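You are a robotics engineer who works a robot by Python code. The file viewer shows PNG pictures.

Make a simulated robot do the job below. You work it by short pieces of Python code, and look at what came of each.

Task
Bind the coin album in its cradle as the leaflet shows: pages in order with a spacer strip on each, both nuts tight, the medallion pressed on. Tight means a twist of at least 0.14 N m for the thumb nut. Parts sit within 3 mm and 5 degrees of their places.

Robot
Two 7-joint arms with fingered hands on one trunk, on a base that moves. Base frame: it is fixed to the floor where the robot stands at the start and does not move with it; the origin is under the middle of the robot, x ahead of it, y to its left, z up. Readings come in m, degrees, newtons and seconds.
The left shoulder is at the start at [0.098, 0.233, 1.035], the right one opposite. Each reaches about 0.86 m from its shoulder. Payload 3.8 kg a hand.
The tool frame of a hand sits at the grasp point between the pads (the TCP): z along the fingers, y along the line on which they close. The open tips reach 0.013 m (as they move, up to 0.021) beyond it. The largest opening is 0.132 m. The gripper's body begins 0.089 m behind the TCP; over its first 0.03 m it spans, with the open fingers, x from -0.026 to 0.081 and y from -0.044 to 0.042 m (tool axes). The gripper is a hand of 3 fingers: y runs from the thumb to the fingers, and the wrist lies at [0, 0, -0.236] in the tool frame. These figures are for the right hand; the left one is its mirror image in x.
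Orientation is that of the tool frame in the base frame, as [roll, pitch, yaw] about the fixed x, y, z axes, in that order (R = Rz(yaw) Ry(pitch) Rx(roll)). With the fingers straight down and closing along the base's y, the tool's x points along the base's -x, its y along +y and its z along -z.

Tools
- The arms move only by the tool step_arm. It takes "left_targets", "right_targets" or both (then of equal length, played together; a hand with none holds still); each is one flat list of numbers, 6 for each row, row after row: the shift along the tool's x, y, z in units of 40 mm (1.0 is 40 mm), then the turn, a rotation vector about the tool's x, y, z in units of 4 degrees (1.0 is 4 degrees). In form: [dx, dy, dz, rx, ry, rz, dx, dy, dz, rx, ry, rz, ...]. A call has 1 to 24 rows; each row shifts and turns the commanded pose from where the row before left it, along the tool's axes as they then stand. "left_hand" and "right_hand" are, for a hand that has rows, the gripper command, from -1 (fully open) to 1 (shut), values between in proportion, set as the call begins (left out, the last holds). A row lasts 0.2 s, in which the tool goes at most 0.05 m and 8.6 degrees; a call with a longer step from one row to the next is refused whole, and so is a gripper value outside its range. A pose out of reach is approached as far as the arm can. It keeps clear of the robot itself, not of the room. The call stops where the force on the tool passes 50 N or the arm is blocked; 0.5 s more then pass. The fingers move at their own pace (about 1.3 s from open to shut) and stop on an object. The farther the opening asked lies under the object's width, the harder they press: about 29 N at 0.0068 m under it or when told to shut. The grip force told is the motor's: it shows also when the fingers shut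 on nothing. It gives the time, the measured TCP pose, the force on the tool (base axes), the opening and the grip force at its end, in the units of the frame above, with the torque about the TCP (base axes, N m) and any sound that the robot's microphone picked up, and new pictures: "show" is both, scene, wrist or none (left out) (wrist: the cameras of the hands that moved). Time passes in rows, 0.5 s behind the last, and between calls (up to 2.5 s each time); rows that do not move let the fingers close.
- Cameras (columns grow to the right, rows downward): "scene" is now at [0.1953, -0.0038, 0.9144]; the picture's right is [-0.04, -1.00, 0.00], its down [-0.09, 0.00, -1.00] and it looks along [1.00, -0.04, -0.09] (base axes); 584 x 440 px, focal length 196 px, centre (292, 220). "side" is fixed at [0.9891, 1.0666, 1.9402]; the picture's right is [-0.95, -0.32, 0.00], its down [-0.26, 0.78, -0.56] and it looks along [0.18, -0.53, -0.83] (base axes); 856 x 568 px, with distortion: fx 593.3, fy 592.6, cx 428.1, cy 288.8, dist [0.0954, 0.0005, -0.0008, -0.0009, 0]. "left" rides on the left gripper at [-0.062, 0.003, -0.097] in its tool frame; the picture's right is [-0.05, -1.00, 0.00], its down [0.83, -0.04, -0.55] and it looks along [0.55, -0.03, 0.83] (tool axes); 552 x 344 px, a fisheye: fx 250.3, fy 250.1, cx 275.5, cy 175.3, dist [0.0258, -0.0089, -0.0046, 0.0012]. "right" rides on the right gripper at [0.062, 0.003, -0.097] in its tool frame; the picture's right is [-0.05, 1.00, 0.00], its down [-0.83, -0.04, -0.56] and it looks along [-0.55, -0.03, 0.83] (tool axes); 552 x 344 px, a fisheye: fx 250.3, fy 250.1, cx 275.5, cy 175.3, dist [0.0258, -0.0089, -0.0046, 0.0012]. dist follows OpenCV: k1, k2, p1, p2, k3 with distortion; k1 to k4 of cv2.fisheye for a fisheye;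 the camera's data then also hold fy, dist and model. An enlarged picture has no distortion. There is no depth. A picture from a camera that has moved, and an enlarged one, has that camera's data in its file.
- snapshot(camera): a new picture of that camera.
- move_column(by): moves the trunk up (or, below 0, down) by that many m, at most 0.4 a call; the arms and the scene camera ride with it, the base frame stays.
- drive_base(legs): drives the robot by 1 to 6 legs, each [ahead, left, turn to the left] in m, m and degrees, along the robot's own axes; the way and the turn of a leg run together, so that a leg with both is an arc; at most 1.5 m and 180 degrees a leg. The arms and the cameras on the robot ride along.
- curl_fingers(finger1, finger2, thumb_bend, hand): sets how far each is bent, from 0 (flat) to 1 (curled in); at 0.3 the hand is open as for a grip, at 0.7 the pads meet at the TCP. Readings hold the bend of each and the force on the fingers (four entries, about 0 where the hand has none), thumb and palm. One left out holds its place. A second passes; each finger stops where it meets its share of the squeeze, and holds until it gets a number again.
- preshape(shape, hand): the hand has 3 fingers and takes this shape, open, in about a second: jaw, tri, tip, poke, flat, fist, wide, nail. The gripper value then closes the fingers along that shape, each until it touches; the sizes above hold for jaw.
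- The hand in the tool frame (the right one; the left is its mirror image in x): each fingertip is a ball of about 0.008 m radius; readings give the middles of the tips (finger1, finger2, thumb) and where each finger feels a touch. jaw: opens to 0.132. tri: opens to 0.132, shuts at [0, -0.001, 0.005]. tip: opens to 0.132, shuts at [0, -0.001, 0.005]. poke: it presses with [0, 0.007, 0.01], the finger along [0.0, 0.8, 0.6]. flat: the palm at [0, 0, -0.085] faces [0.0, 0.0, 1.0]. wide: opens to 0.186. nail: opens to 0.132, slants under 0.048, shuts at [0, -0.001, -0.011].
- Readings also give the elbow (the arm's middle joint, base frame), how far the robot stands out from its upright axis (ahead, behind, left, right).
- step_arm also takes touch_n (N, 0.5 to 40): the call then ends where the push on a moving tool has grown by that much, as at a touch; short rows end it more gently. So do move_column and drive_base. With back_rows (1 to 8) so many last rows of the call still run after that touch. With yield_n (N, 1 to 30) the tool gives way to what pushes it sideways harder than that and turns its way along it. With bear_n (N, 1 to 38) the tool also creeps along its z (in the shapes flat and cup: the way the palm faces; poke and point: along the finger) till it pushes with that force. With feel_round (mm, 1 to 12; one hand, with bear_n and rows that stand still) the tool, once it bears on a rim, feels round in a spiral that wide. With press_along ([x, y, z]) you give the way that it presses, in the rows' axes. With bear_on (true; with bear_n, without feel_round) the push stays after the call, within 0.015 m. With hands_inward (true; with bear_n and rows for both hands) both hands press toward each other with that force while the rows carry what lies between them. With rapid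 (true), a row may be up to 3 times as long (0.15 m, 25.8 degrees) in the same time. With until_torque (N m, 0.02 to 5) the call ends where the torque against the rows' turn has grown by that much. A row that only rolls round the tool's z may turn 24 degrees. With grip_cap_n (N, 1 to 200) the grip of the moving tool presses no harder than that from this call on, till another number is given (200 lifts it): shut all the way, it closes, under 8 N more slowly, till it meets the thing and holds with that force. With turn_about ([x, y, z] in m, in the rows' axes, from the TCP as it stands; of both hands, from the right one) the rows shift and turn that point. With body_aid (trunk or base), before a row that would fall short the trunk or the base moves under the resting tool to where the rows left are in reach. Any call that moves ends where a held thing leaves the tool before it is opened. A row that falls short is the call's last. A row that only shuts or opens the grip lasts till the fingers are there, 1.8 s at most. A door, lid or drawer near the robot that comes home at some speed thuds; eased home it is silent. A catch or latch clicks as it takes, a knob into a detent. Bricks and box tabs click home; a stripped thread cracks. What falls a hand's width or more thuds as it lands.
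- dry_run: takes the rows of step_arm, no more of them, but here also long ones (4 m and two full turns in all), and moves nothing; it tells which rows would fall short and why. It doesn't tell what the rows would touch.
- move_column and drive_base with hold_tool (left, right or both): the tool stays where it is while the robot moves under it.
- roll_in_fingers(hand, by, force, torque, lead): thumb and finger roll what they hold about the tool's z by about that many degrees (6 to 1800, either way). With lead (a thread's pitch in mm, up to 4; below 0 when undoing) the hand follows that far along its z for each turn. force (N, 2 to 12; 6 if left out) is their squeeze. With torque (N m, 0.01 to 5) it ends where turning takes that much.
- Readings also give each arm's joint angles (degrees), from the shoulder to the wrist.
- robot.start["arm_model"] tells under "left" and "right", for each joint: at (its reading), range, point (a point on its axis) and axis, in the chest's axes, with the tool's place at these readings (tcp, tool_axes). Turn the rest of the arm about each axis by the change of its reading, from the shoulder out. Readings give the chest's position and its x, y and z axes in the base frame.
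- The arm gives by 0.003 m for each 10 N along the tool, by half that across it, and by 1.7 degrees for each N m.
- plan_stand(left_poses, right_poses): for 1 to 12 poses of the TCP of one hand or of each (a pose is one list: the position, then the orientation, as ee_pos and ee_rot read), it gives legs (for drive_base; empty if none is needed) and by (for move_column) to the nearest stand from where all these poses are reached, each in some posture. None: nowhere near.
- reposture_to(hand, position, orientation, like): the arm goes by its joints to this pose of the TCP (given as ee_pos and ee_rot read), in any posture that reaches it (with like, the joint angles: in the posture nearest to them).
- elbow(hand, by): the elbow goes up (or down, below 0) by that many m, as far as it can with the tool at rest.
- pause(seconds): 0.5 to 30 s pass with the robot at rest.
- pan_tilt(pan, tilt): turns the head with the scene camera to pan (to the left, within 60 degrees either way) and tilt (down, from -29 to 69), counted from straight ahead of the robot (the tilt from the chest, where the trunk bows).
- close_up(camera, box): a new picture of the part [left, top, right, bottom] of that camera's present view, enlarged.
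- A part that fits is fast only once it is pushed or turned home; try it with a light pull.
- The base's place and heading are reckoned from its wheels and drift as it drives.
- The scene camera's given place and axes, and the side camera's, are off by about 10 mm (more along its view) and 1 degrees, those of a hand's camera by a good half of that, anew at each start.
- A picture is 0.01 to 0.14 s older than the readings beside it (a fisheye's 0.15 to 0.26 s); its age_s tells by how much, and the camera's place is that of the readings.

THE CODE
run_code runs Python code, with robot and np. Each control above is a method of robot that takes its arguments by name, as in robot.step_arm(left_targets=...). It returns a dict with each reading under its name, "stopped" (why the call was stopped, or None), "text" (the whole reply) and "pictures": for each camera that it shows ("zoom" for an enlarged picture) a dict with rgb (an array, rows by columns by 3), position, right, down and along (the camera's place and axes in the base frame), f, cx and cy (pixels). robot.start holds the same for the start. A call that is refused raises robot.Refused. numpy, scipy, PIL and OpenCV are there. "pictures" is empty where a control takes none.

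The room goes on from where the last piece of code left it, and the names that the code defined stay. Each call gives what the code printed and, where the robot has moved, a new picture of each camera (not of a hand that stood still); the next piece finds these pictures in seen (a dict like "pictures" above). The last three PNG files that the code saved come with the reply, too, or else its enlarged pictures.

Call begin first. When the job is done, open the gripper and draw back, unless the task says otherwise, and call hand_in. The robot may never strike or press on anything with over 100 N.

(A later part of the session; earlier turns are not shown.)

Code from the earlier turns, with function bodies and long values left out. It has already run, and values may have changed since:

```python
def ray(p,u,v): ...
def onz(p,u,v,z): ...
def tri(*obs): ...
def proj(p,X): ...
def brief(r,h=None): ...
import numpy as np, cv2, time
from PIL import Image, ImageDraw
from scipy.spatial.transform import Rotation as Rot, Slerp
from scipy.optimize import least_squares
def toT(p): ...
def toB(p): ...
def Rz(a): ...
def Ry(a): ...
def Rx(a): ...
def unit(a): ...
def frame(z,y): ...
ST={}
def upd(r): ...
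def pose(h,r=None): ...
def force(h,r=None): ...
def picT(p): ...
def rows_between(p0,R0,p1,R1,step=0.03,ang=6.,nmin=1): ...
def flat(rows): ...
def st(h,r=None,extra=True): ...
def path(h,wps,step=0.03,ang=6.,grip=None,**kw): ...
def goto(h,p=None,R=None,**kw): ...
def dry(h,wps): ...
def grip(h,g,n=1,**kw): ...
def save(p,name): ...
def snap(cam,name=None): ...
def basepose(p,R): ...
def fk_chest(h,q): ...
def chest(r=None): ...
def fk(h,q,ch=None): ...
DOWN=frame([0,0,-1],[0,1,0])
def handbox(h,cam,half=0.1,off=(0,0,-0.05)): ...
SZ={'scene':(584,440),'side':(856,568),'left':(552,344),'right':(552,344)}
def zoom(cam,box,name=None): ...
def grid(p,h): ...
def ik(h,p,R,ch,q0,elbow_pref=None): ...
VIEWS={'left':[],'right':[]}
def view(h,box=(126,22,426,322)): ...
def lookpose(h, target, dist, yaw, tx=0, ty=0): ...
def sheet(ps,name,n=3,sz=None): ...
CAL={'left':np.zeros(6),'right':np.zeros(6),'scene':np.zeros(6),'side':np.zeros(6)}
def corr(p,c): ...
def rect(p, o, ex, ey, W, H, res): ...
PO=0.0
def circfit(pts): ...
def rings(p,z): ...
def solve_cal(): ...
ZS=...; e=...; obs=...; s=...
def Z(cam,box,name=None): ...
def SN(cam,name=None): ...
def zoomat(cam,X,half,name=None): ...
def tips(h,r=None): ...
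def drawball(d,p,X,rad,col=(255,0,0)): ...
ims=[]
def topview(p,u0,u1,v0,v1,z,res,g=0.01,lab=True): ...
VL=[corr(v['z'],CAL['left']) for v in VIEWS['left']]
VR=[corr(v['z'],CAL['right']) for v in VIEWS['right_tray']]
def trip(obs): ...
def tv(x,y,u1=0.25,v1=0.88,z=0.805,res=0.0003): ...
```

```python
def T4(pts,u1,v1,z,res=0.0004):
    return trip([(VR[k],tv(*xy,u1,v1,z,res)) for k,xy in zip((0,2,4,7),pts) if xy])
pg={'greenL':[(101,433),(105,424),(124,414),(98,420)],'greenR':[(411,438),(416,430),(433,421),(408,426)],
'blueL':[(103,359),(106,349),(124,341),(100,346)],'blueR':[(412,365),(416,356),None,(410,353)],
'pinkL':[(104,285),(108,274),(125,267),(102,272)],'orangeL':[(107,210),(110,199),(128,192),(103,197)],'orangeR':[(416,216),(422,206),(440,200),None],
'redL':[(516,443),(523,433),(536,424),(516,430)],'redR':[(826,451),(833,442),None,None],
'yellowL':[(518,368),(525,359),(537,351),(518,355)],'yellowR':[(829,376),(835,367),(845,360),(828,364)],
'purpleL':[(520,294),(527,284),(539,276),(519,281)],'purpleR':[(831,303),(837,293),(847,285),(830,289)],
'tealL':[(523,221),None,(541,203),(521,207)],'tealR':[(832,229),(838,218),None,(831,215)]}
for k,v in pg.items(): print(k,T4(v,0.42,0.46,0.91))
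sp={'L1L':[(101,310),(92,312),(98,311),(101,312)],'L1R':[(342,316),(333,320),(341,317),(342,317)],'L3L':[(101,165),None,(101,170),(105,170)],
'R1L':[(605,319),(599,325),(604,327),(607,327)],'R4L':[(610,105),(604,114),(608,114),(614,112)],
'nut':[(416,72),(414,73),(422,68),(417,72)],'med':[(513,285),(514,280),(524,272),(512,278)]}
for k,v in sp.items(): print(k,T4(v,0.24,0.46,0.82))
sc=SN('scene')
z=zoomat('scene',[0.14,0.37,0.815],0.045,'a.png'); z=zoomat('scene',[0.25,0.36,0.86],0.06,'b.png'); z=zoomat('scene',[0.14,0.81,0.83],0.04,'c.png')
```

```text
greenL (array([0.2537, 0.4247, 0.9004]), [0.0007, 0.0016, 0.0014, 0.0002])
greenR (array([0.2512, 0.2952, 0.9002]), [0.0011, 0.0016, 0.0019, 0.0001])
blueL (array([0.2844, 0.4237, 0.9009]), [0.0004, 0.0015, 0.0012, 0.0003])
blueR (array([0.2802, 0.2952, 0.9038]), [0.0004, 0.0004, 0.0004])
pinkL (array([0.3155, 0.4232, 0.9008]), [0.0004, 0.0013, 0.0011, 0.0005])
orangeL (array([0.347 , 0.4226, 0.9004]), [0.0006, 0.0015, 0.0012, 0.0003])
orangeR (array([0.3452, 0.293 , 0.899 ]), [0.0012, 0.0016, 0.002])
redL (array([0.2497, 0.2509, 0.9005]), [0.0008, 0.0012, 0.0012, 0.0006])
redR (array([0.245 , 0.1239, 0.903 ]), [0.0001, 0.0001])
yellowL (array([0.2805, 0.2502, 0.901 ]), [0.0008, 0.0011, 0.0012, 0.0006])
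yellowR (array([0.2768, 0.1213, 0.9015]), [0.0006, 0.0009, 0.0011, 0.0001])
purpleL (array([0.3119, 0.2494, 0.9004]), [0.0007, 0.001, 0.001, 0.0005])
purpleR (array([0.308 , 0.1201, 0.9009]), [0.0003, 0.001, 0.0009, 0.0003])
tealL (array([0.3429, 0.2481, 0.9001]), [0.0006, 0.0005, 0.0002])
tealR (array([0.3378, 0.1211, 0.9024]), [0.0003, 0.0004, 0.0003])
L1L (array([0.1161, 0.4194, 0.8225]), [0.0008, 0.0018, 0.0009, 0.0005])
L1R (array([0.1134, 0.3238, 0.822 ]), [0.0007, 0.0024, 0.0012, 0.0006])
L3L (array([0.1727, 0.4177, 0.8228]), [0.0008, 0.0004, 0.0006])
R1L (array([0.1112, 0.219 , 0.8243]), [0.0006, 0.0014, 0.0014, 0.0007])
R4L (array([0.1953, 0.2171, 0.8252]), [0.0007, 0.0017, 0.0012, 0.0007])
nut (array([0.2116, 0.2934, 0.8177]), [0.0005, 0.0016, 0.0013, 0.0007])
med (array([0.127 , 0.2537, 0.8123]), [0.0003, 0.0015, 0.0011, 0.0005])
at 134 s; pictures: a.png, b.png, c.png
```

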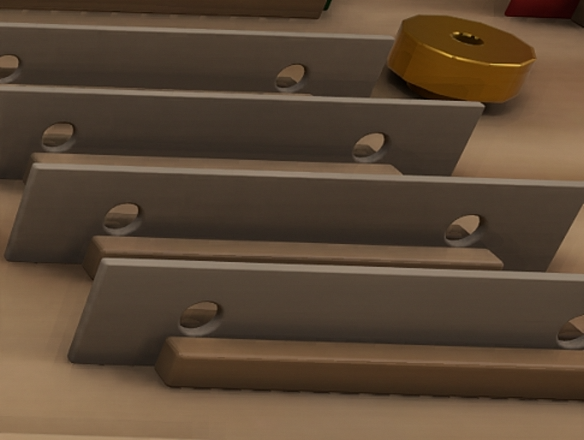

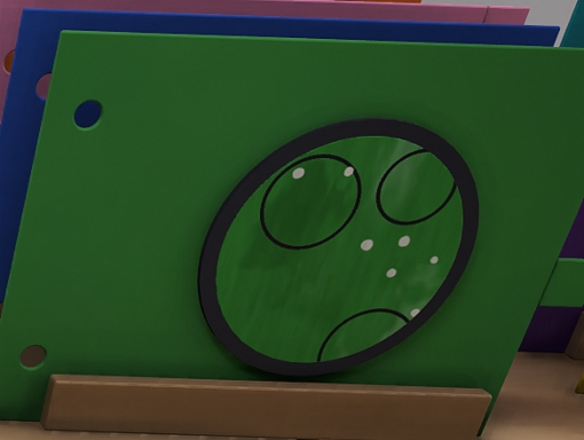

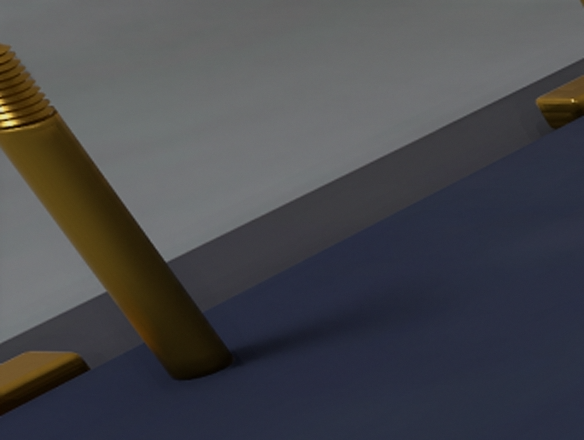

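```python
TILT=30
RH=Rx(TILT)@DOWN; LH=Rx(TILT)@frame([0,-1,0],[0,0,-1])
print(RH,LH)
PR=np.array([0.10,0.53,1.04])
PL=PR+RH@[-0.045,0,0.045]
print(PL)
for h,p,R in(('right',PR,RH),('left',PL-0.06*LH[:,2],LH),('left',PL,LH)):
    q,ep,er,el=ik(h,p,R,chest(),ST['r'][h+'_joint angles']); print(h,p,np.round(q),round(ep,1),round(er,1),np.round(el,2))
print(dry('left',[([0.14,0.8,1.05],Rz(45)@DOWN),(PL-0.1*LH[:,2],LH)])['text'])
```

```text
[[-1.     0.     0.   ]
 [ 0.     0.866  0.5  ]
 [ 0.     0.5   -0.866]] [[-1.     0.     0.   ]
 [ 0.     0.5   -0.866]
 [ 0.    -0.866 -0.5  ]]
[0.145  0.5525 1.001 ]
right [0.1  0.53 1.04] [111.  62. -54. 125. 109. -73.   2.] 0.0 0.0 [0.08 0.12 1.17]
left [0.145  0.6045 1.031 ] [ 69.  80. -29. 124. -53.  52. -38.] 0.0 0.0 [-0.03  1.05  1.08]
left [0.145  0.5525 1.001 ] [ 73.  71. -37. 126. -67.  48. -28.] 0.0 0.0 [0.01 1.02 1.05]
every row is in reach
left fingertips at the last pose, as now bent (base frame): [[0.888, 0.428, 1.037], [0.871, 0.445, 1.037], [0.871, 0.428, 1.061]]
at 134 s; pictures: scene, side
```

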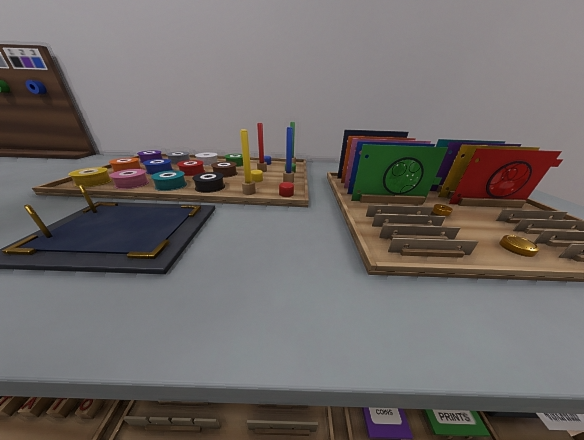

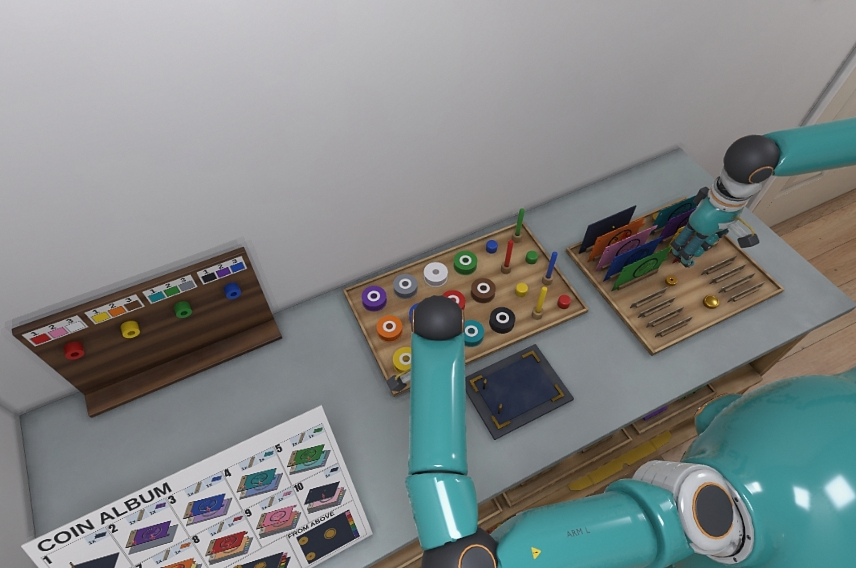

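```python
def err(h,p,R):
    P,Q=pose(h); return (P-p)*1000, np.degrees(Rot.from_matrix(Q@R.T).as_rotvec())
def fine(h,p,R,tol=0.5,atol=0.25,n=3,**kw):
    p=np.array(p,float)
    for i in range(n):
        e,a=err(h,p,R)
        if np.linalg.norm(e)<tol and np.linalg.norm(a)<atol: break
        r=goto(h,p,R,**kw)
        if r['stopped']: print('STOP',r['stopped']); break
    return err(h,p,R)
def gval(w): return 1-2*w/0.132
r=path('left',[([0.14,0.8,1.05],Rz(45)@DOWN),(PL-0.07*LH[:,2],LH)],grip=gval(0.096)); st('left'); print(r['left_fingertips'],r['left_elbow'])
r=goto('right',PR,RH,grip=gval(0.008)); print(fine('right',PR,RH)); st('right'); r=ST['r'];print(r['right_fingertips'])
r=upd(robot.pan_tilt(pan=5,tilt=0))
z=zoomat('scene',[0.12,0.57,1.05],0.11,'a.png')
```

```text
left: p=[0.1446 0.6128 1.0363] z=[-0.002 -0.866 -0.5  ] y=[ 0.001  0.5   -0.866] F=[-0.1 -0.1 -0.2] w=0.0947 g=0.0 q=[121.3, 93.9, -94.1, 125.4, -22.8, 37.8, -67.0] stop=None
  > left joints allow a turn about the tool's z of: [150.0, -270.0]
[[-0.0121, 0.0558, 0.0063], [0.0115, 0.056, 0.0058], [0.0005, -0.0576, 0.0045]] [1.0276, 0.8533, 1.2057]
(array([ 0.8334,  0.8958, -0.7   ]), array([-0.1,  0. , -0. ]))
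right: p=[0.1008 0.5309 1.0393] z=[ 0.     0.498 -0.867] y=[0.    0.867 0.498] F=[-0.3 -0.  -0.3] w=0.0074 g=0.1 q=[139.9, 68.9, -89.1, 125.6, 123.0, -52.7, -9.1] stop=None
  > right joints allow a turn about the tool's z of: [200.0, -170.0]
[[0.012, 0.0114, 0.0048], [-0.0117, 0.0115, 0.0052], [0.0, -0.0125, 0.0043]]
at 143 s; pictures: scene, right, left, side, a.png
```

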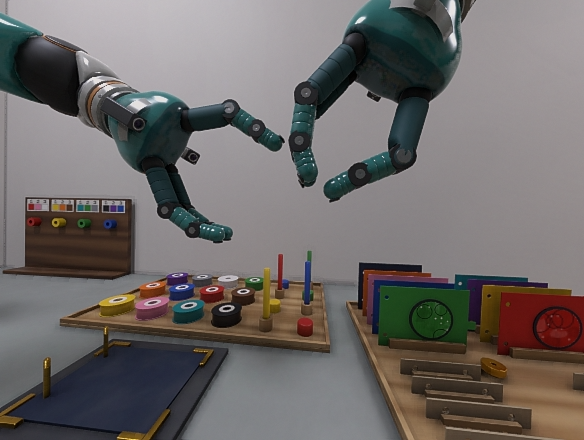

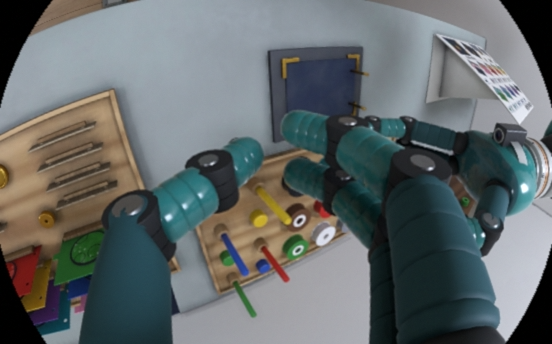

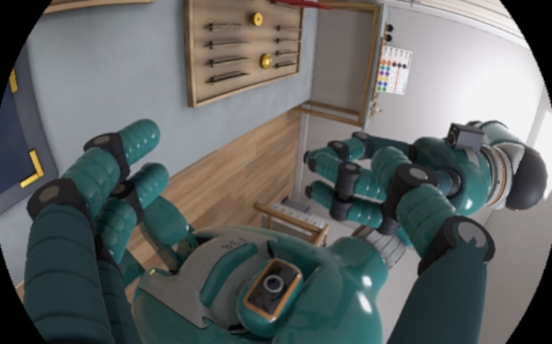

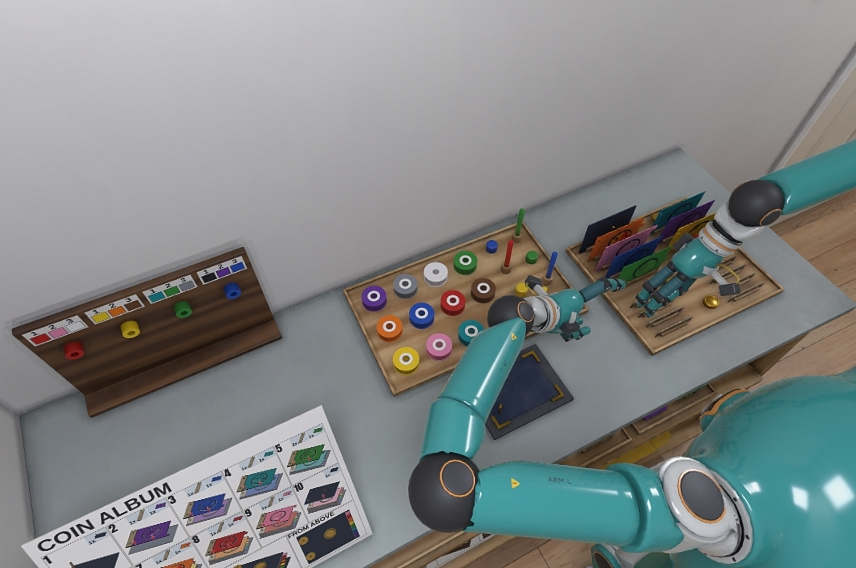

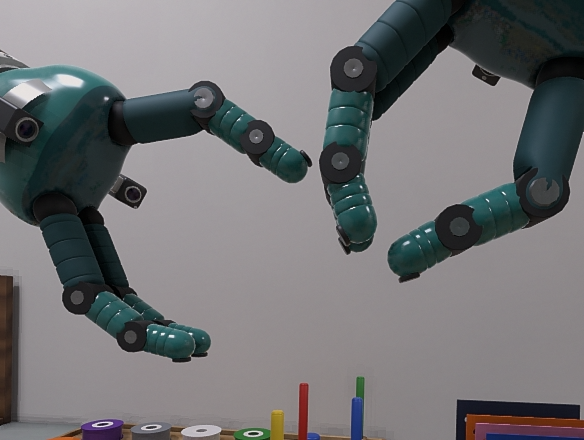

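```python
def rel(h,d,w=(0,0,0),n=1,grip=None,extra=0,**kw):
    # shift d (table axes, m), turn w (table axes, deg)
    P,R=pose(h); R1=Rot.from_rotvec(np.radians(w)).as_matrix()@R
    rows=rows_between(P,R,P+np.array(d,float),R1,0.03,6,n)+[[0]*6]*extra
    a={h+'_targets':flat(rows)}
    if grip is not None: a[h+'_hand']=float(grip)
    return upd(robot.step_arm(**a,**kw))
CY=-1.25  # cradle yaw
PLACE=Rz(CY)@frame([0,0,-1],[-1,0,0])
r=path('left',[([0.14,0.72,1.0],Rz(45)@DOWN@Rx(-20)),([0.154,0.766,0.90],PLACE)]); st('left'); print(err('left',np.array([0.154,0.766,0.90]),PLACE))
P0,R0=pose('left'); tot=np.zeros(3)
for d in [(0,0,0),(1,0,0),(1,0,0),(1,0,0),(-1,0,0),(-1,0,0),(-1,0,0),(0,1,0),(0,1,0),(0,-1,0),(0,-1,0),(0,0,-5),(0,0,-5),(0,0,-5),(0.5,0,0),(0,0.5,0),(0,0,15),(0,0,0)]:
    tot+=d; r=rel('left',np.array(d)/1000); e,a=err('left',P0,R0); print(d,np.round(e,1),np.round(e-tot,1),np.round(a,2),r['left_joint angles'])
```

```text
left: p=[0.1537 0.7671 0.8998] z=[ 0.002 -0.002 -1.   ] y=[-1.     0.024 -0.002] F=[-0.1  0.4 -0.6] w=0.0947 g=0.0 q=[142.9, 80.7, -122.7, 124.2, -74.2, 64.5, 59.0] stop=None
  > left joints allow a turn about the tool's z of: [230.0, -120.0]
(array([-0.3457,  1.1401, -0.2   ]), array([-0.1023, -0.0977, -0.1499]))
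(0, 0, 0) [ 0.1 -0.1  0.1] [ 0.1 -0.1  0.1] [0. 0. 0.] [142.9, 80.7, -122.7, 124.2, -74.2, 64.5, 59.0]
(1, 0, 0) [ 3.1 -1.4 -0.1] [ 2.1 -1.4 -0.1] [ 0.1  0.1 -0.1] [142.8, 80.6, -122.6, 124.0, -74.1, 64.5, 58.8]
(1, 0, 0) [ 2.5  0.  -0.2] [ 0.5  0.  -0.2] [ 0.1  0.1 -0.1] [142.8, 80.5, -122.6, 123.7, -74.1, 64.6, 58.6]
(1, 0, 0) [ 3.1  0.1 -0.2] [ 0.1  0.1 -0.2] [ 0.1  0.1 -0.1] [142.7, 80.5, -122.5, 123.6, -74.0, 64.6, 58.5]
(-1, 0, 0) [ 2.1  0.  -0.3] [ 0.1  0.  -0.3] [ 0.1  0.1 -0.1] [142.7, 80.6, -122.5, 123.8, -74.1, 64.6, 58.7]
(-1, 0, 0) [ 2.3 -0.7  0.1] [ 1.3 -0.7  0.1] [ 0.1  0.1 -0.1] [142.8, 80.7, -122.5, 124.1, -74.2, 64.6, 58.9]
(-1, 0, 0) [-0.1 -0.2 -1.2] [-0.1 -0.2 -1.2] [ 0.1  0.1 -0.1] [142.8, 80.8, -122.5, 124.3, -74.3, 64.6, 59.0]
(0, 1, 0) [ 0.1  0.1 -0.2] [ 0.1 -0.9 -0.2] [ 0.1  0.1 -0.1] [142.8, 81.0, -122.6, 124.3, -74.3, 64.7, 58.9]
(0, 1, 0) [ 1.6 -0.4 -0.9] [ 1.6 -2.4 -0.9] [ 0.11  0.2  -0.1 ] [142.6, 81.0, -122.6, 124.1, -74.4, 64.6, 58.6]
(0, -1, 0) [ 1.8  0.1 -0.4] [ 1.8 -0.9 -0.4] [ 0.1  0.1 -0.1] [142.6, 80.9, -122.6, 124.1, -74.4, 64.6, 58.8]
(0, -1, 0) [ 0.2 -0.5 -0.1] [ 0.2 -0.5 -0.1] [ 0.1  0.1 -0.1] [142.8, 80.8, -122.4, 124.3, -74.3, 64.7, 59.0]
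(0, 0, -5) [-0.3 -1.3 -6.6] [-0.3 -1.3 -1.6] [ 0.11  0.2  -0.1 ] [141.9, 80.5, -122.6, 124.3, -75.0, 64.0, 59.4]
(0, 0, -5) [ 0.7  0.4 -9.5] [0.7 0.4 0.5] [ 0.11  0.2  -0.1 ] [141.4, 80.5, -122.8, 124.4, -75.6, 63.4, 59.5]
(0, 0, -5) [ -1.4   0.8 -15.1] [-1.4  0.8 -0.1] [ 0.11  0.2  -0.1 ] [140.7, 80.2, -122.9, 124.5, -76.3, 62.7, 59.9]
(0.5, 0, 0) [ -1.4   0.7 -15.3] [-1.9  0.7 -0.3] [ 0.1  0.1 -0.1] [140.7, 80.2, -122.9, 124.5, -76.3, 62.7, 59.9]
(0, 0.5, 0) [ -1.4   0.7 -15.2] [-1.9  0.2 -0.2] [ 0.1  0.1 -0.1] [140.7, 80.2, -122.9, 124.5, -76.3, 62.7, 59.9]
(0, 0, 15) [-0.1  1.6 -1.1] [-0.6  1.1 -1.1] [ 0.1  0.1 -0.1] [143.1, 80.7, -123.5, 124.1, -74.3, 64.1, 58.6]
(0, 0, 0) [ 0.3  1.7 -1.4] [-0.2  1.2 -1.4] [ 0.11  0.2  -0.1 ] [143.1, 80.7, -123.5, 124.1, -74.3, 64.1, 58.6]
at 157 s; pictures: scene, left, side
```

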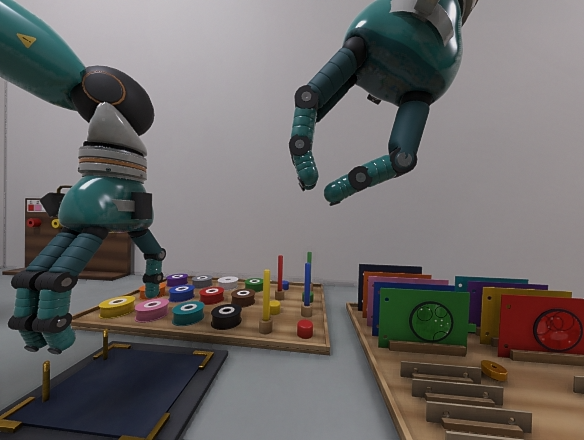

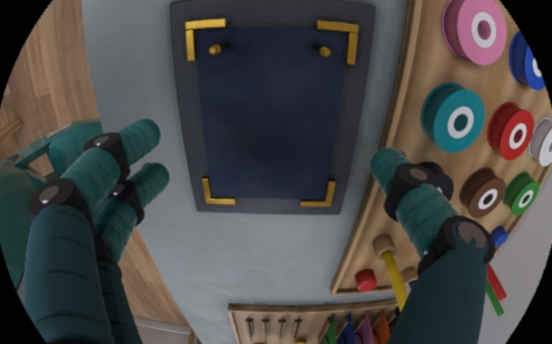

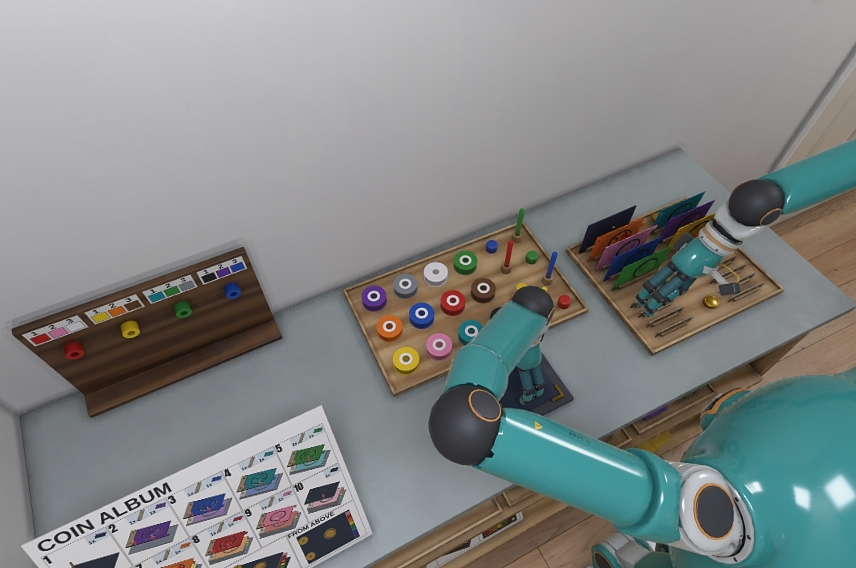

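```python
def cam_shift(p,ref=None):
    im=rect(p,[0.22,0.835,0.812],[0,-1,0],[-1,0,0],200,650,0.0002)[...,0].astype(np.float32)
    if ref is None: return im
    M=np.eye(2,3,dtype=np.float32); _,M=cv2.findTransformECC(ref,im,M,cv2.MOTION_TRANSLATION,(3,50,1e-5),None,5)
    return np.array([-M[1,2],-M[0,2]])*0.2
BOX=[170,0,380,210]
ref=cam_shift(Z('left',BOX)); P0,R0=pose('left'); tot=np.zeros(3); f0=fk('left',ST['r']['left_joint angles'])[0]; c0=chest()[0]
for d in [(1,0,0),(1,0,0),(-1,0,0),(-1,0,0),(0,1,0),(0,-1,0),(0.4,0,0),(0.4,0,0),(0.4,0,0),(0.4,0,0),(0,-0.7,0),(0,-0.7,0),(0,0,-3),(0,0,3)]:
    tot+=d; r=rel('left',np.array(d)/1000); e,a=err('left',P0,R0); r=upd(robot.pause(seconds=0.5)); e2,a=err('left',P0,R0)
    print(d,'read-cmd',np.round(e-tot,1),np.round(e2-tot,1),'fk-cmd',np.round((fk('left',r['left_joint angles'])[0]-f0)*1000-tot,1),'chest',np.round((chest()[0]-c0)*1000,1),'apparent',np.round(cam_shift(Z('left',BOX),ref),2))
```

```text
(1, 0, 0) read-cmd [-0.4 -2.2  1. ] [-0.4 -2.2  0.9] fk-cmd [-0.1 -1.3 -0.1] chest [-0.1 -0.1  0.1] apparent [-0.39 -0.73]
(1, 0, 0) read-cmd [ 1.1 -0.7  1.9] [ 1.1 -0.7  1.8] fk-cmd [-0.1 -1.2  0.7] chest [-0.1 -0.1  0.1] apparent [ 0.46 -1.46]
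(-1, 0, 0) read-cmd [ 0.4 -1.3  1.9] [ 0.4 -1.3  1.9] fk-cmd [-0.4 -1.   1.2] chest [-0.1 -0.1  0.1] apparent [-1.01 -0.01]
(-1, 0, 0) read-cmd [ 0.4 -1.3  1.7] [ 0.4 -1.3  1.8] fk-cmd [-0.2 -0.9  1.6] chest [-0.1 -0.1  0.1] apparent [ 0.65 -0.99]
(0, 1, 0) read-cmd [-0.5 -1.6  1. ] [-0.5 -1.6  0.9] fk-cmd [-0.6 -1.3  0.4] chest [-0.1 -0.1  0.1] apparent [-0.52 -0.95]
(0, -1, 0) read-cmd [ 0.2 -0.8  0.6] [ 0.2 -0.8  0.5] fk-cmd [ 0.1 -1.1  0.3] chest [-0.1 -0.1  0.1] apparent [0.04 0.06]
(0.4, 0, 0) read-cmd [-0.2 -1.8  0.8] [-0.2 -1.8  0.9] fk-cmd [-0.6 -1.1  1.5] chest [-0.1 -0.1  0.1] apparent [ 0.34 -0.75]
(0.4, 0, 0) read-cmd [ 1.  -0.5  1.3] [ 1.  -0.5  1.2] fk-cmd [ 0.1 -1.2  1.5] chest [-0.1 -0.1  0.1] apparent [ 0.26 -0.58]
(0.4, 0, 0) read-cmd [ 0.6 -0.5  1.2] [ 0.6 -0.5  1.2] fk-cmd [-0.3 -1.2  1.5] chest [-0.1 -0.1  0.1] apparent [ 0.29 -0.6 ]
(0.4, 0, 0) read-cmd [ 0.5 -1.8  1.7] [ 0.4 -1.8  1.6] fk-cmd [ 0.2 -1.3  1.7] chest [-0.1 -0.1  0.1] apparent [-1.46 -0.23]
(0, -0.7, 0) read-cmd [ 0.9 -1.4  1.2] [ 0.9 -1.4  1.1] fk-cmd [ 0.1 -1.4  1.3] chest [-0.1 -0.1  0.1] apparent [-0.11 -0.06]
(0, -0.7, 0) read-cmd [ 0.8 -2.1  1.1] [ 0.8 -2.1  1. ] fk-cmd [-0.1 -1.6  1.2] chest [-0.1 -0.1  0.1] apparent [-0.11 -1.02]
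(0, 0, -3) read-cmd [-0.4 -2.3  2.1] [-0.3 -2.4  2.1] fk-cmd [-1.1 -2.   1.4] chest [-0.1 -0.1  0.1] apparent [ 0.33 -1.41]
(0, 0, 3) read-cmd [-0.7 -2.5  0.9] [-0.7 -2.3  0.8] fk-cmd [-0.6 -1.5  1.5] chest [-0.1 -0.1  0.1] apparent [ 0.03 -1.13]
at 170 s; pictures: scene, side, 236_zoom.png, 239_zoom.png, 242_zoom.png
```

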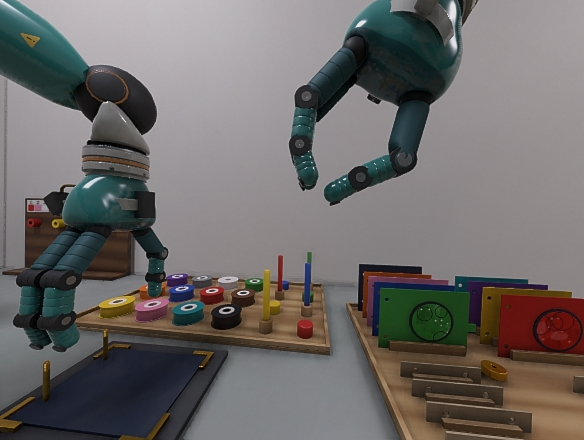

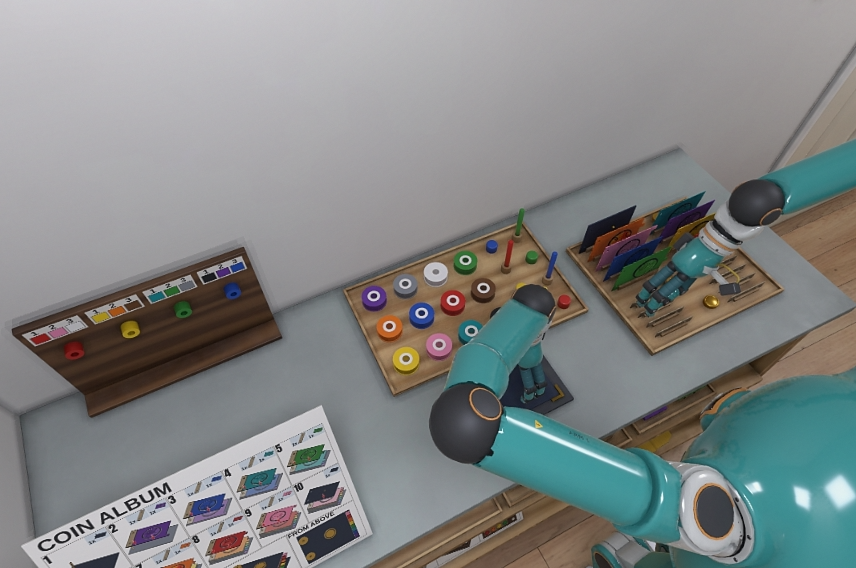

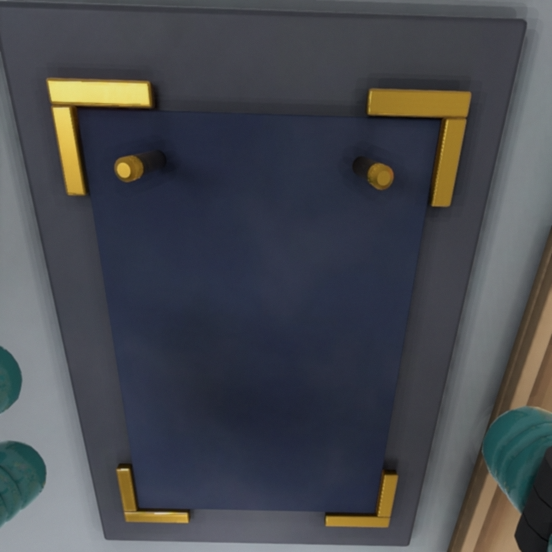

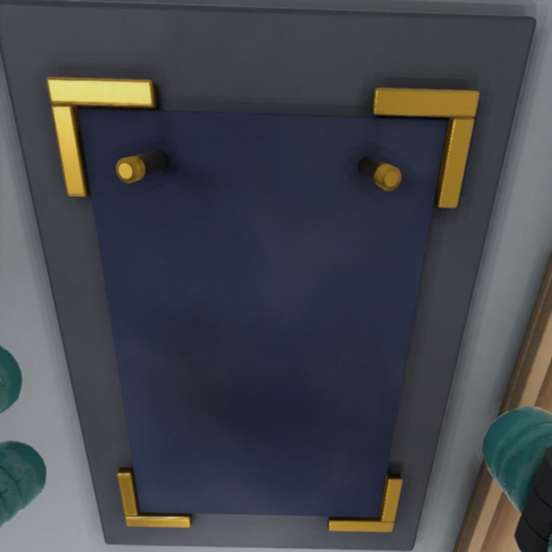

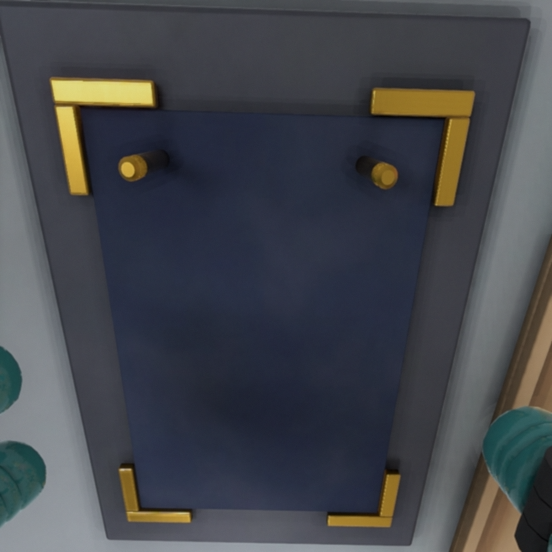

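```python
def meanR(Rs): return Rot.from_matrix(np.array(Rs)).mean().as_matrix()
MOUNT={}
for h,vs in(('left',VIEWS['left']),('right',VIEWS['right']+VIEWS['right_tray'])):
    ps=[];Rs=[]
    for v in vs:
        for k in 'zf':
            p=corr(v[k],CAL[h]); ps.append(v['R'].T@(p['position']-v['P'])); Rs.append(v['R'].T@np.stack([p['right'],p['down'],p['along']],1))
    MOUNT[h]=(np.mean(ps,0),meanR(Rs)); print(h,MOUNT[h][0],np.std(ps,0)*1000,MOUNT[h][1].T, np.degrees((Rot.from_matrix(np.array(Rs))*Rot.from_matrix(MOUNT[h][1]).inv()).as_rotvec()).std(0))
EST={h:pose(h) for h in('left','right')}
def blend(h,k):
    P,R=EST[h]; p,Q=pose(h); w=Rot.from_matrix(Q@R.T).as_rotvec()
    if np.linalg.norm(p-P)>0.004 or np.degrees(np.linalg.norm(w))>1.2: k=1
    EST[h]=(P+k*(p-P),Rot.from_rotvec(k*w).as_matrix()@R)
def path(h,wps,step=0.03,ang=6.,grip=None,extra=0,k=None,**kw):
    p0,R0=EST[h]; ps=p0; rows=[]
    for p1,R1 in wps:
        p1=p0 if p1 is None else np.array(p1,float); R1=R0 if R1 is None else R1
        rows+=rows_between(p0,R0,p1,R1,step,ang); p0,R0=p1,R1
    rows+=[[0]*6]*extra
    for i in range(0,len(rows),24):
        a={h+'_targets':flat(rows[i:i+24])}
        if grip is not None and i==0: a[h+'_hand']=float(grip)
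        r=upd(robot.step_arm(**a,**kw))
        if r['stopped']: break
    U,_,Vt=np.linalg.svd(R0); EST[h]=(p0,U@Vt)
    if r['stopped']: EST[h]=pose(h)
    else: blend(h,k if k is not None else (0.4 if np.linalg.norm(p0-ps)>0.06 else 0.12))
    return r
def rel(h,d,w=(0,0,0),**kw):
    P,R=EST[h]; return path(h,[(P+np.array(d,float),Rot.from_rotvec(np.radians(w)).as_matrix()@R)],**kw)
def onhand(h,p,P=None,R=None):
    if P is None: P,R=EST[h]
    q=dict(p); q['position']=P+R@MOUNT[h][0]; q['right'],q['down'],q['along']=(R@MOUNT[h][1]).T; return q
def Z(cam,box,name=None):
    p=zoom(cam,box,name); return onhand(cam,p) if cam in EST else corr(p,CAL[cam])
def SN(cam,name=None):
    p=snap(cam,name); return onhand(cam,p) if cam in EST else corr(p,CAL[cam])
def wait(s=0.5): return upd(robot.pause(seconds=s))
TY=-1.6
PICK=Rz(TY)@frame([0,0,-1],[-1,0,0])
PG={'green':(0.2537,0.4245),'blue':(0.2846,0.4237),'pink':(0.3156,0.4230),'orange':(0.3467,0.4223),'red':(0.2495,0.2509),'yellow':(0.2805,0.2502),'purple':(0.3116,0.2493),'teal':(0.3427,0.2483)}
eX=Rz(TY)@[0,-1,0]
def pickpt(n,X=0.1,z=0.901): return np.array([*PG[n],z])+X*eX
r=goto('left',[0.15,0.80,0.97],PLACE)
p=pickpt('purple'); print(p)
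print(dry('right',[([0.2,0.3,1.02],Rz(45)@DOWN),(p+[0,0,0.05],PICK),(p,PICK),(p+[0,0,0.115],PICK),([0.15,0.35,1.03],Rz(45)@DOWN),(PR,RH)])['text'])
```

```text
left [-0.0565 -0.0042 -0.0877] [0.7376 0.7113 0.7053] [[-0.0295 -0.9995  0.0066]
 [ 0.8272 -0.0281 -0.5612]
 [ 0.5611 -0.0111  0.8277]] [0.0685 0.0572 0.087 ]
right [ 0.0527  0.005  -0.0911] [0.9774 0.559  0.868 ] [[-0.0667  0.9978 -0.0009]
 [-0.831  -0.0561 -0.5535]
 [-0.5523 -0.0361  0.8328]] [0.0576 0.0623 0.0836]
[0.3088 0.1493 0.901 ]
every row is in reach
right fingertips at the last pose, as now bent (base frame): [[0.77, 0.407, 1.042], [0.787, 0.39, 1.042], [0.763, 0.383, 1.03]]
at 171 s; pictures: scene, left, side
```

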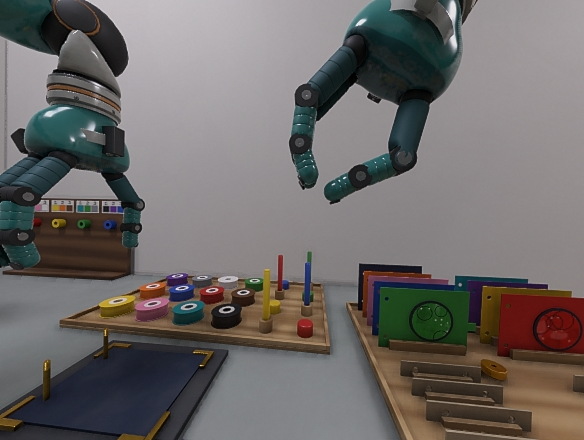

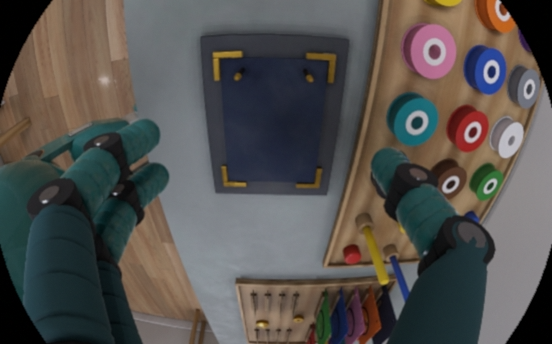

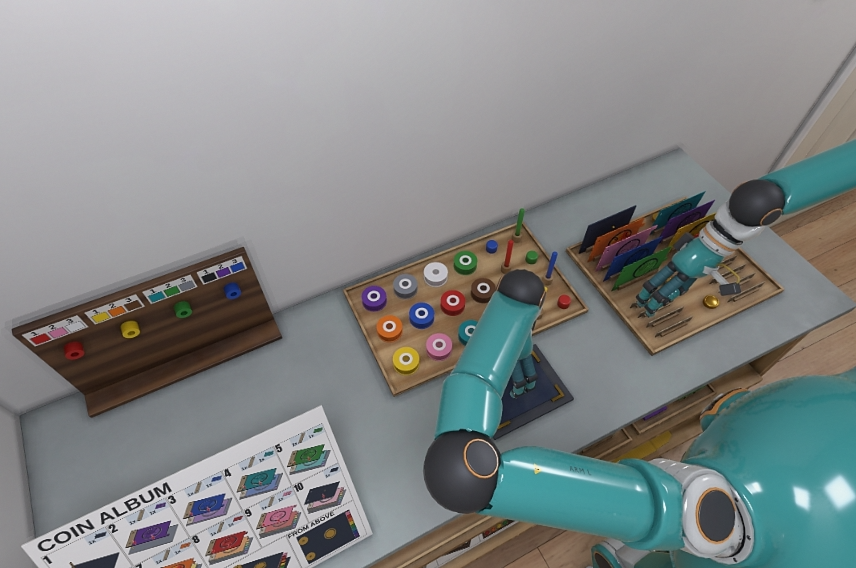

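```python
r=path('right',[([0.2,0.3,1.02],Rz(45)@DOWN),(p+[0,0,0.05],PICK)],grip=gval(0.011)); st('right')
r=goto('right',p+[0,0,0.022],PICK,step=0.01); st('right'); print(r['right_fingertips'],err('right',*EST['right']))
def line(d,pic,A,B,col=(255,255,255)):
    d.line([tuple(x) for x in proj(pic,np.linspace(A,B,12))],fill=col)
def cross(d,pic,X,col=(255,255,255),s=6):
    x,y=proj(pic,X)[0]; d.line([x-s,y,x+s,y],fill=col); d.line([x,y-s,x,y+s],fill=col)
def showpick(p,half=0.05,L=0.03):
    pic=zoomat('right',p,half); im=Image.fromarray(pic['rgb']); d=ImageDraw.Draw(im)
    for s in(-L,0,L): cross(d,pic,p+eX*s,(255,255,255),4)
    return im,pic
im,pic=showpick(pickpt('purple',0.1,0.9005)); im.resize((828,828),Image.BICUBIC).save('a.png')
```

```text
right: p=[0.3069 0.1492 0.9531] z=[ 0.005 -0.    -1.   ] y=[-0.999  0.037 -0.005] F=[-0.3 -0.4  0.1] w=0.0108 g=0.0 q=[118.6, 79.5, -91.6, 78.1, 106.2, -87.3, -155.2] stop=None
  > right joints allow a turn about the tool's z of: [330.0, -10.0]
right: p=[0.3074 0.1479 0.9247] z=[-0.    -0.002 -1.   ] y=[-1.     0.028  0.   ] F=[ 0.4  0.9 -0.1] w=0.0108 g=0.1 q=[115.5, 78.8, -91.6, 78.4, 105.4, -84.6, -155.4] stop=None
  > right joints allow a turn about the tool's z of: [330.0, -10.0]
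[[0.0118, 0.014, 0.0052], [-0.0118, 0.0145, 0.0057], [-0.0001, -0.0153, 0.0032]] (array([-1.2571, -1.305 ,  1.496 ]), array([-0.088 ,  0.0025, -0.    ]))
at 176 s; pictures: scene, right, side, a.png
```

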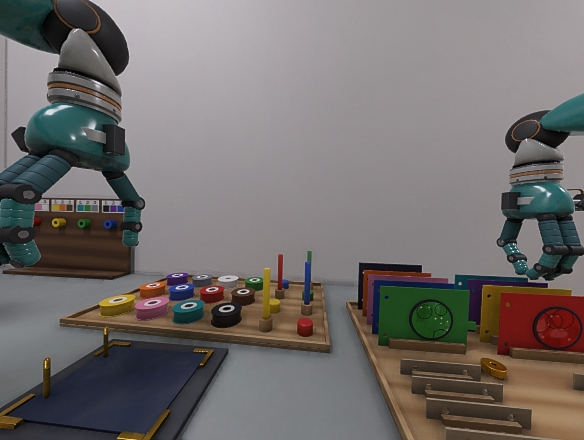

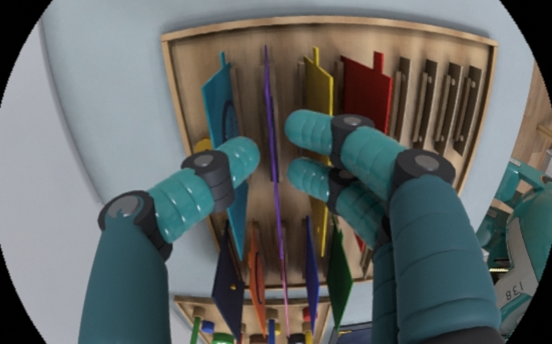

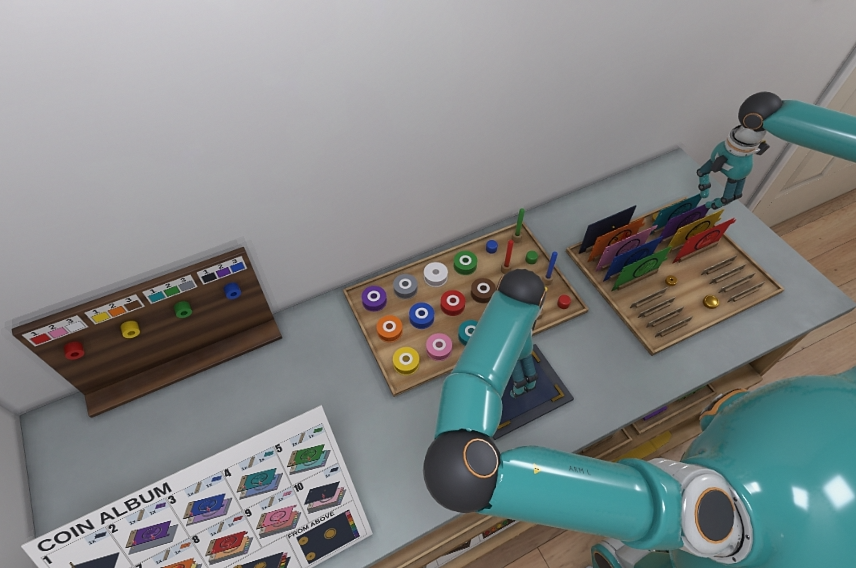

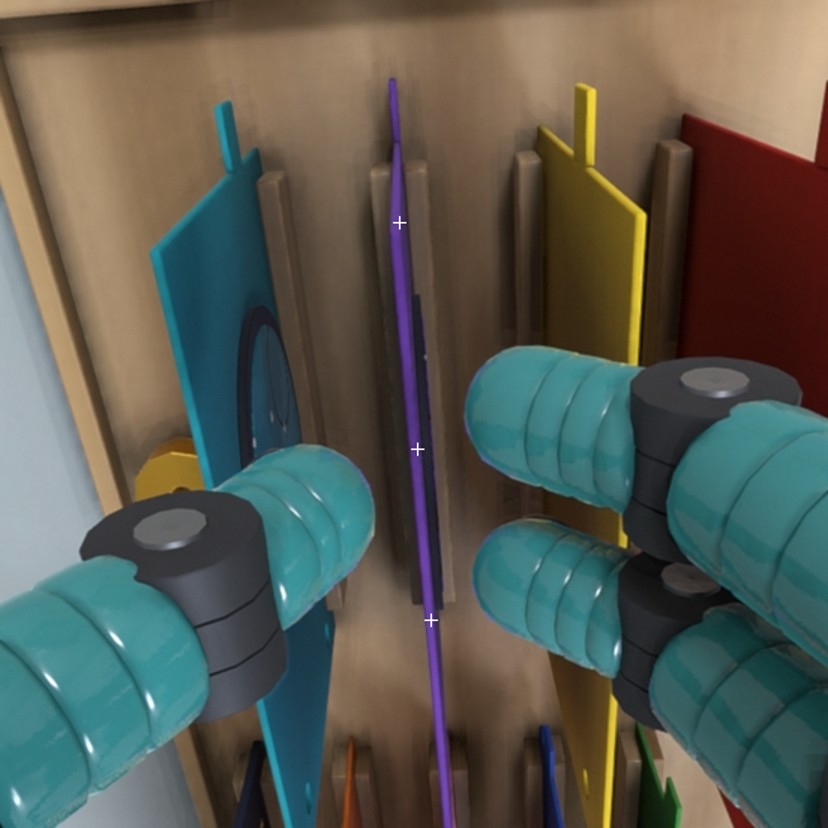

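```python
r=goto('right',pickpt('purple',0.1,0.910),PICK,step=0.006,grip=gval(0.008))
r=goto('right',pickpt('purple',0.1,0.900),PICK,step=0.004,touch_n=3); st('right'); print(r['right_fingertips'],r['right_finger forces'])
im,pic=showpick(pickpt('purple',0.1,0.9005)); a=im
r=grip('right',1,2); st('right'); print(r['right_fingertips'],r['right_finger forces'])
im,pic=showpick(pickpt('purple',0.1,0.9005)); b=im
r=rel('right',[0,0,0.02],step=0.005); st('right'); print(r['right_fingertips'],r['right_finger forces'])
im,pic=showpick(pickpt('purple',0.1,0.9205)); sheet([a,b,im],'a.png')
z=zoomat('scene',EST['right'][0],0.05,'b.png')
```

```text
right: p=[0.3076 0.1475 0.901 ] z=[-0.    -0.002 -1.   ] y=[-1.     0.028  0.   ] F=[ 0.1 -0.6  0.3] w=0.0069 g=0.0 q=[114.0, 78.4, -93.6, 79.1, 105.4, -81.0, -155.2] stop=None
  > right joints allow a turn about the tool's z of: [330.0, -10.0]
[[0.0124, 0.0118, 0.005], [-0.0125, 0.0119, 0.0053], [-0.0004, -0.0129, 0.0037]] [0.4, 0.0, 0.1, 0.0, 0.0, 0.0]
right: p=[0.3068 0.1488 0.9013] z=[-0.    -0.002 -1.   ] y=[-1.     0.028  0.   ] F=[ 0.6  1.6 -0.6] w=0.0 g=28.2 q=[113.9, 78.5, -93.6, 79.3, 105.4, -81.0, -155.1] stop=None
  > right joints allow a turn about the tool's z of: [330.0, -10.0]
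[[0.0115, 0.0055, 0.0037], [-0.0122, 0.0057, 0.0054], [0.0, -0.0061, 0.0033]] [12.7, 13.2, 0.1, 0.0, 26.7, 0.0]
right: p=[0.3075 0.1482 0.9213] z=[-0.    -0.002 -1.   ] y=[-1.     0.028  0.   ] F=[0.1 0.4 0.1] w=0.0 g=29.2 q=[115.4, 78.8, -92.5, 78.7, 105.6, -83.7, -155.3] stop=None
  > right joints allow a turn about the tool's z of: [330.0, -10.0]
[[0.0115, 0.0055, 0.0037], [-0.0122, 0.0057, 0.0054], [0.0, -0.0061, 0.0033]] [13.2, 13.5, 0.1, 0.1, 26.8, 0.0]
at 182 s; pictures: scene, right, side, a.png, b.png
```

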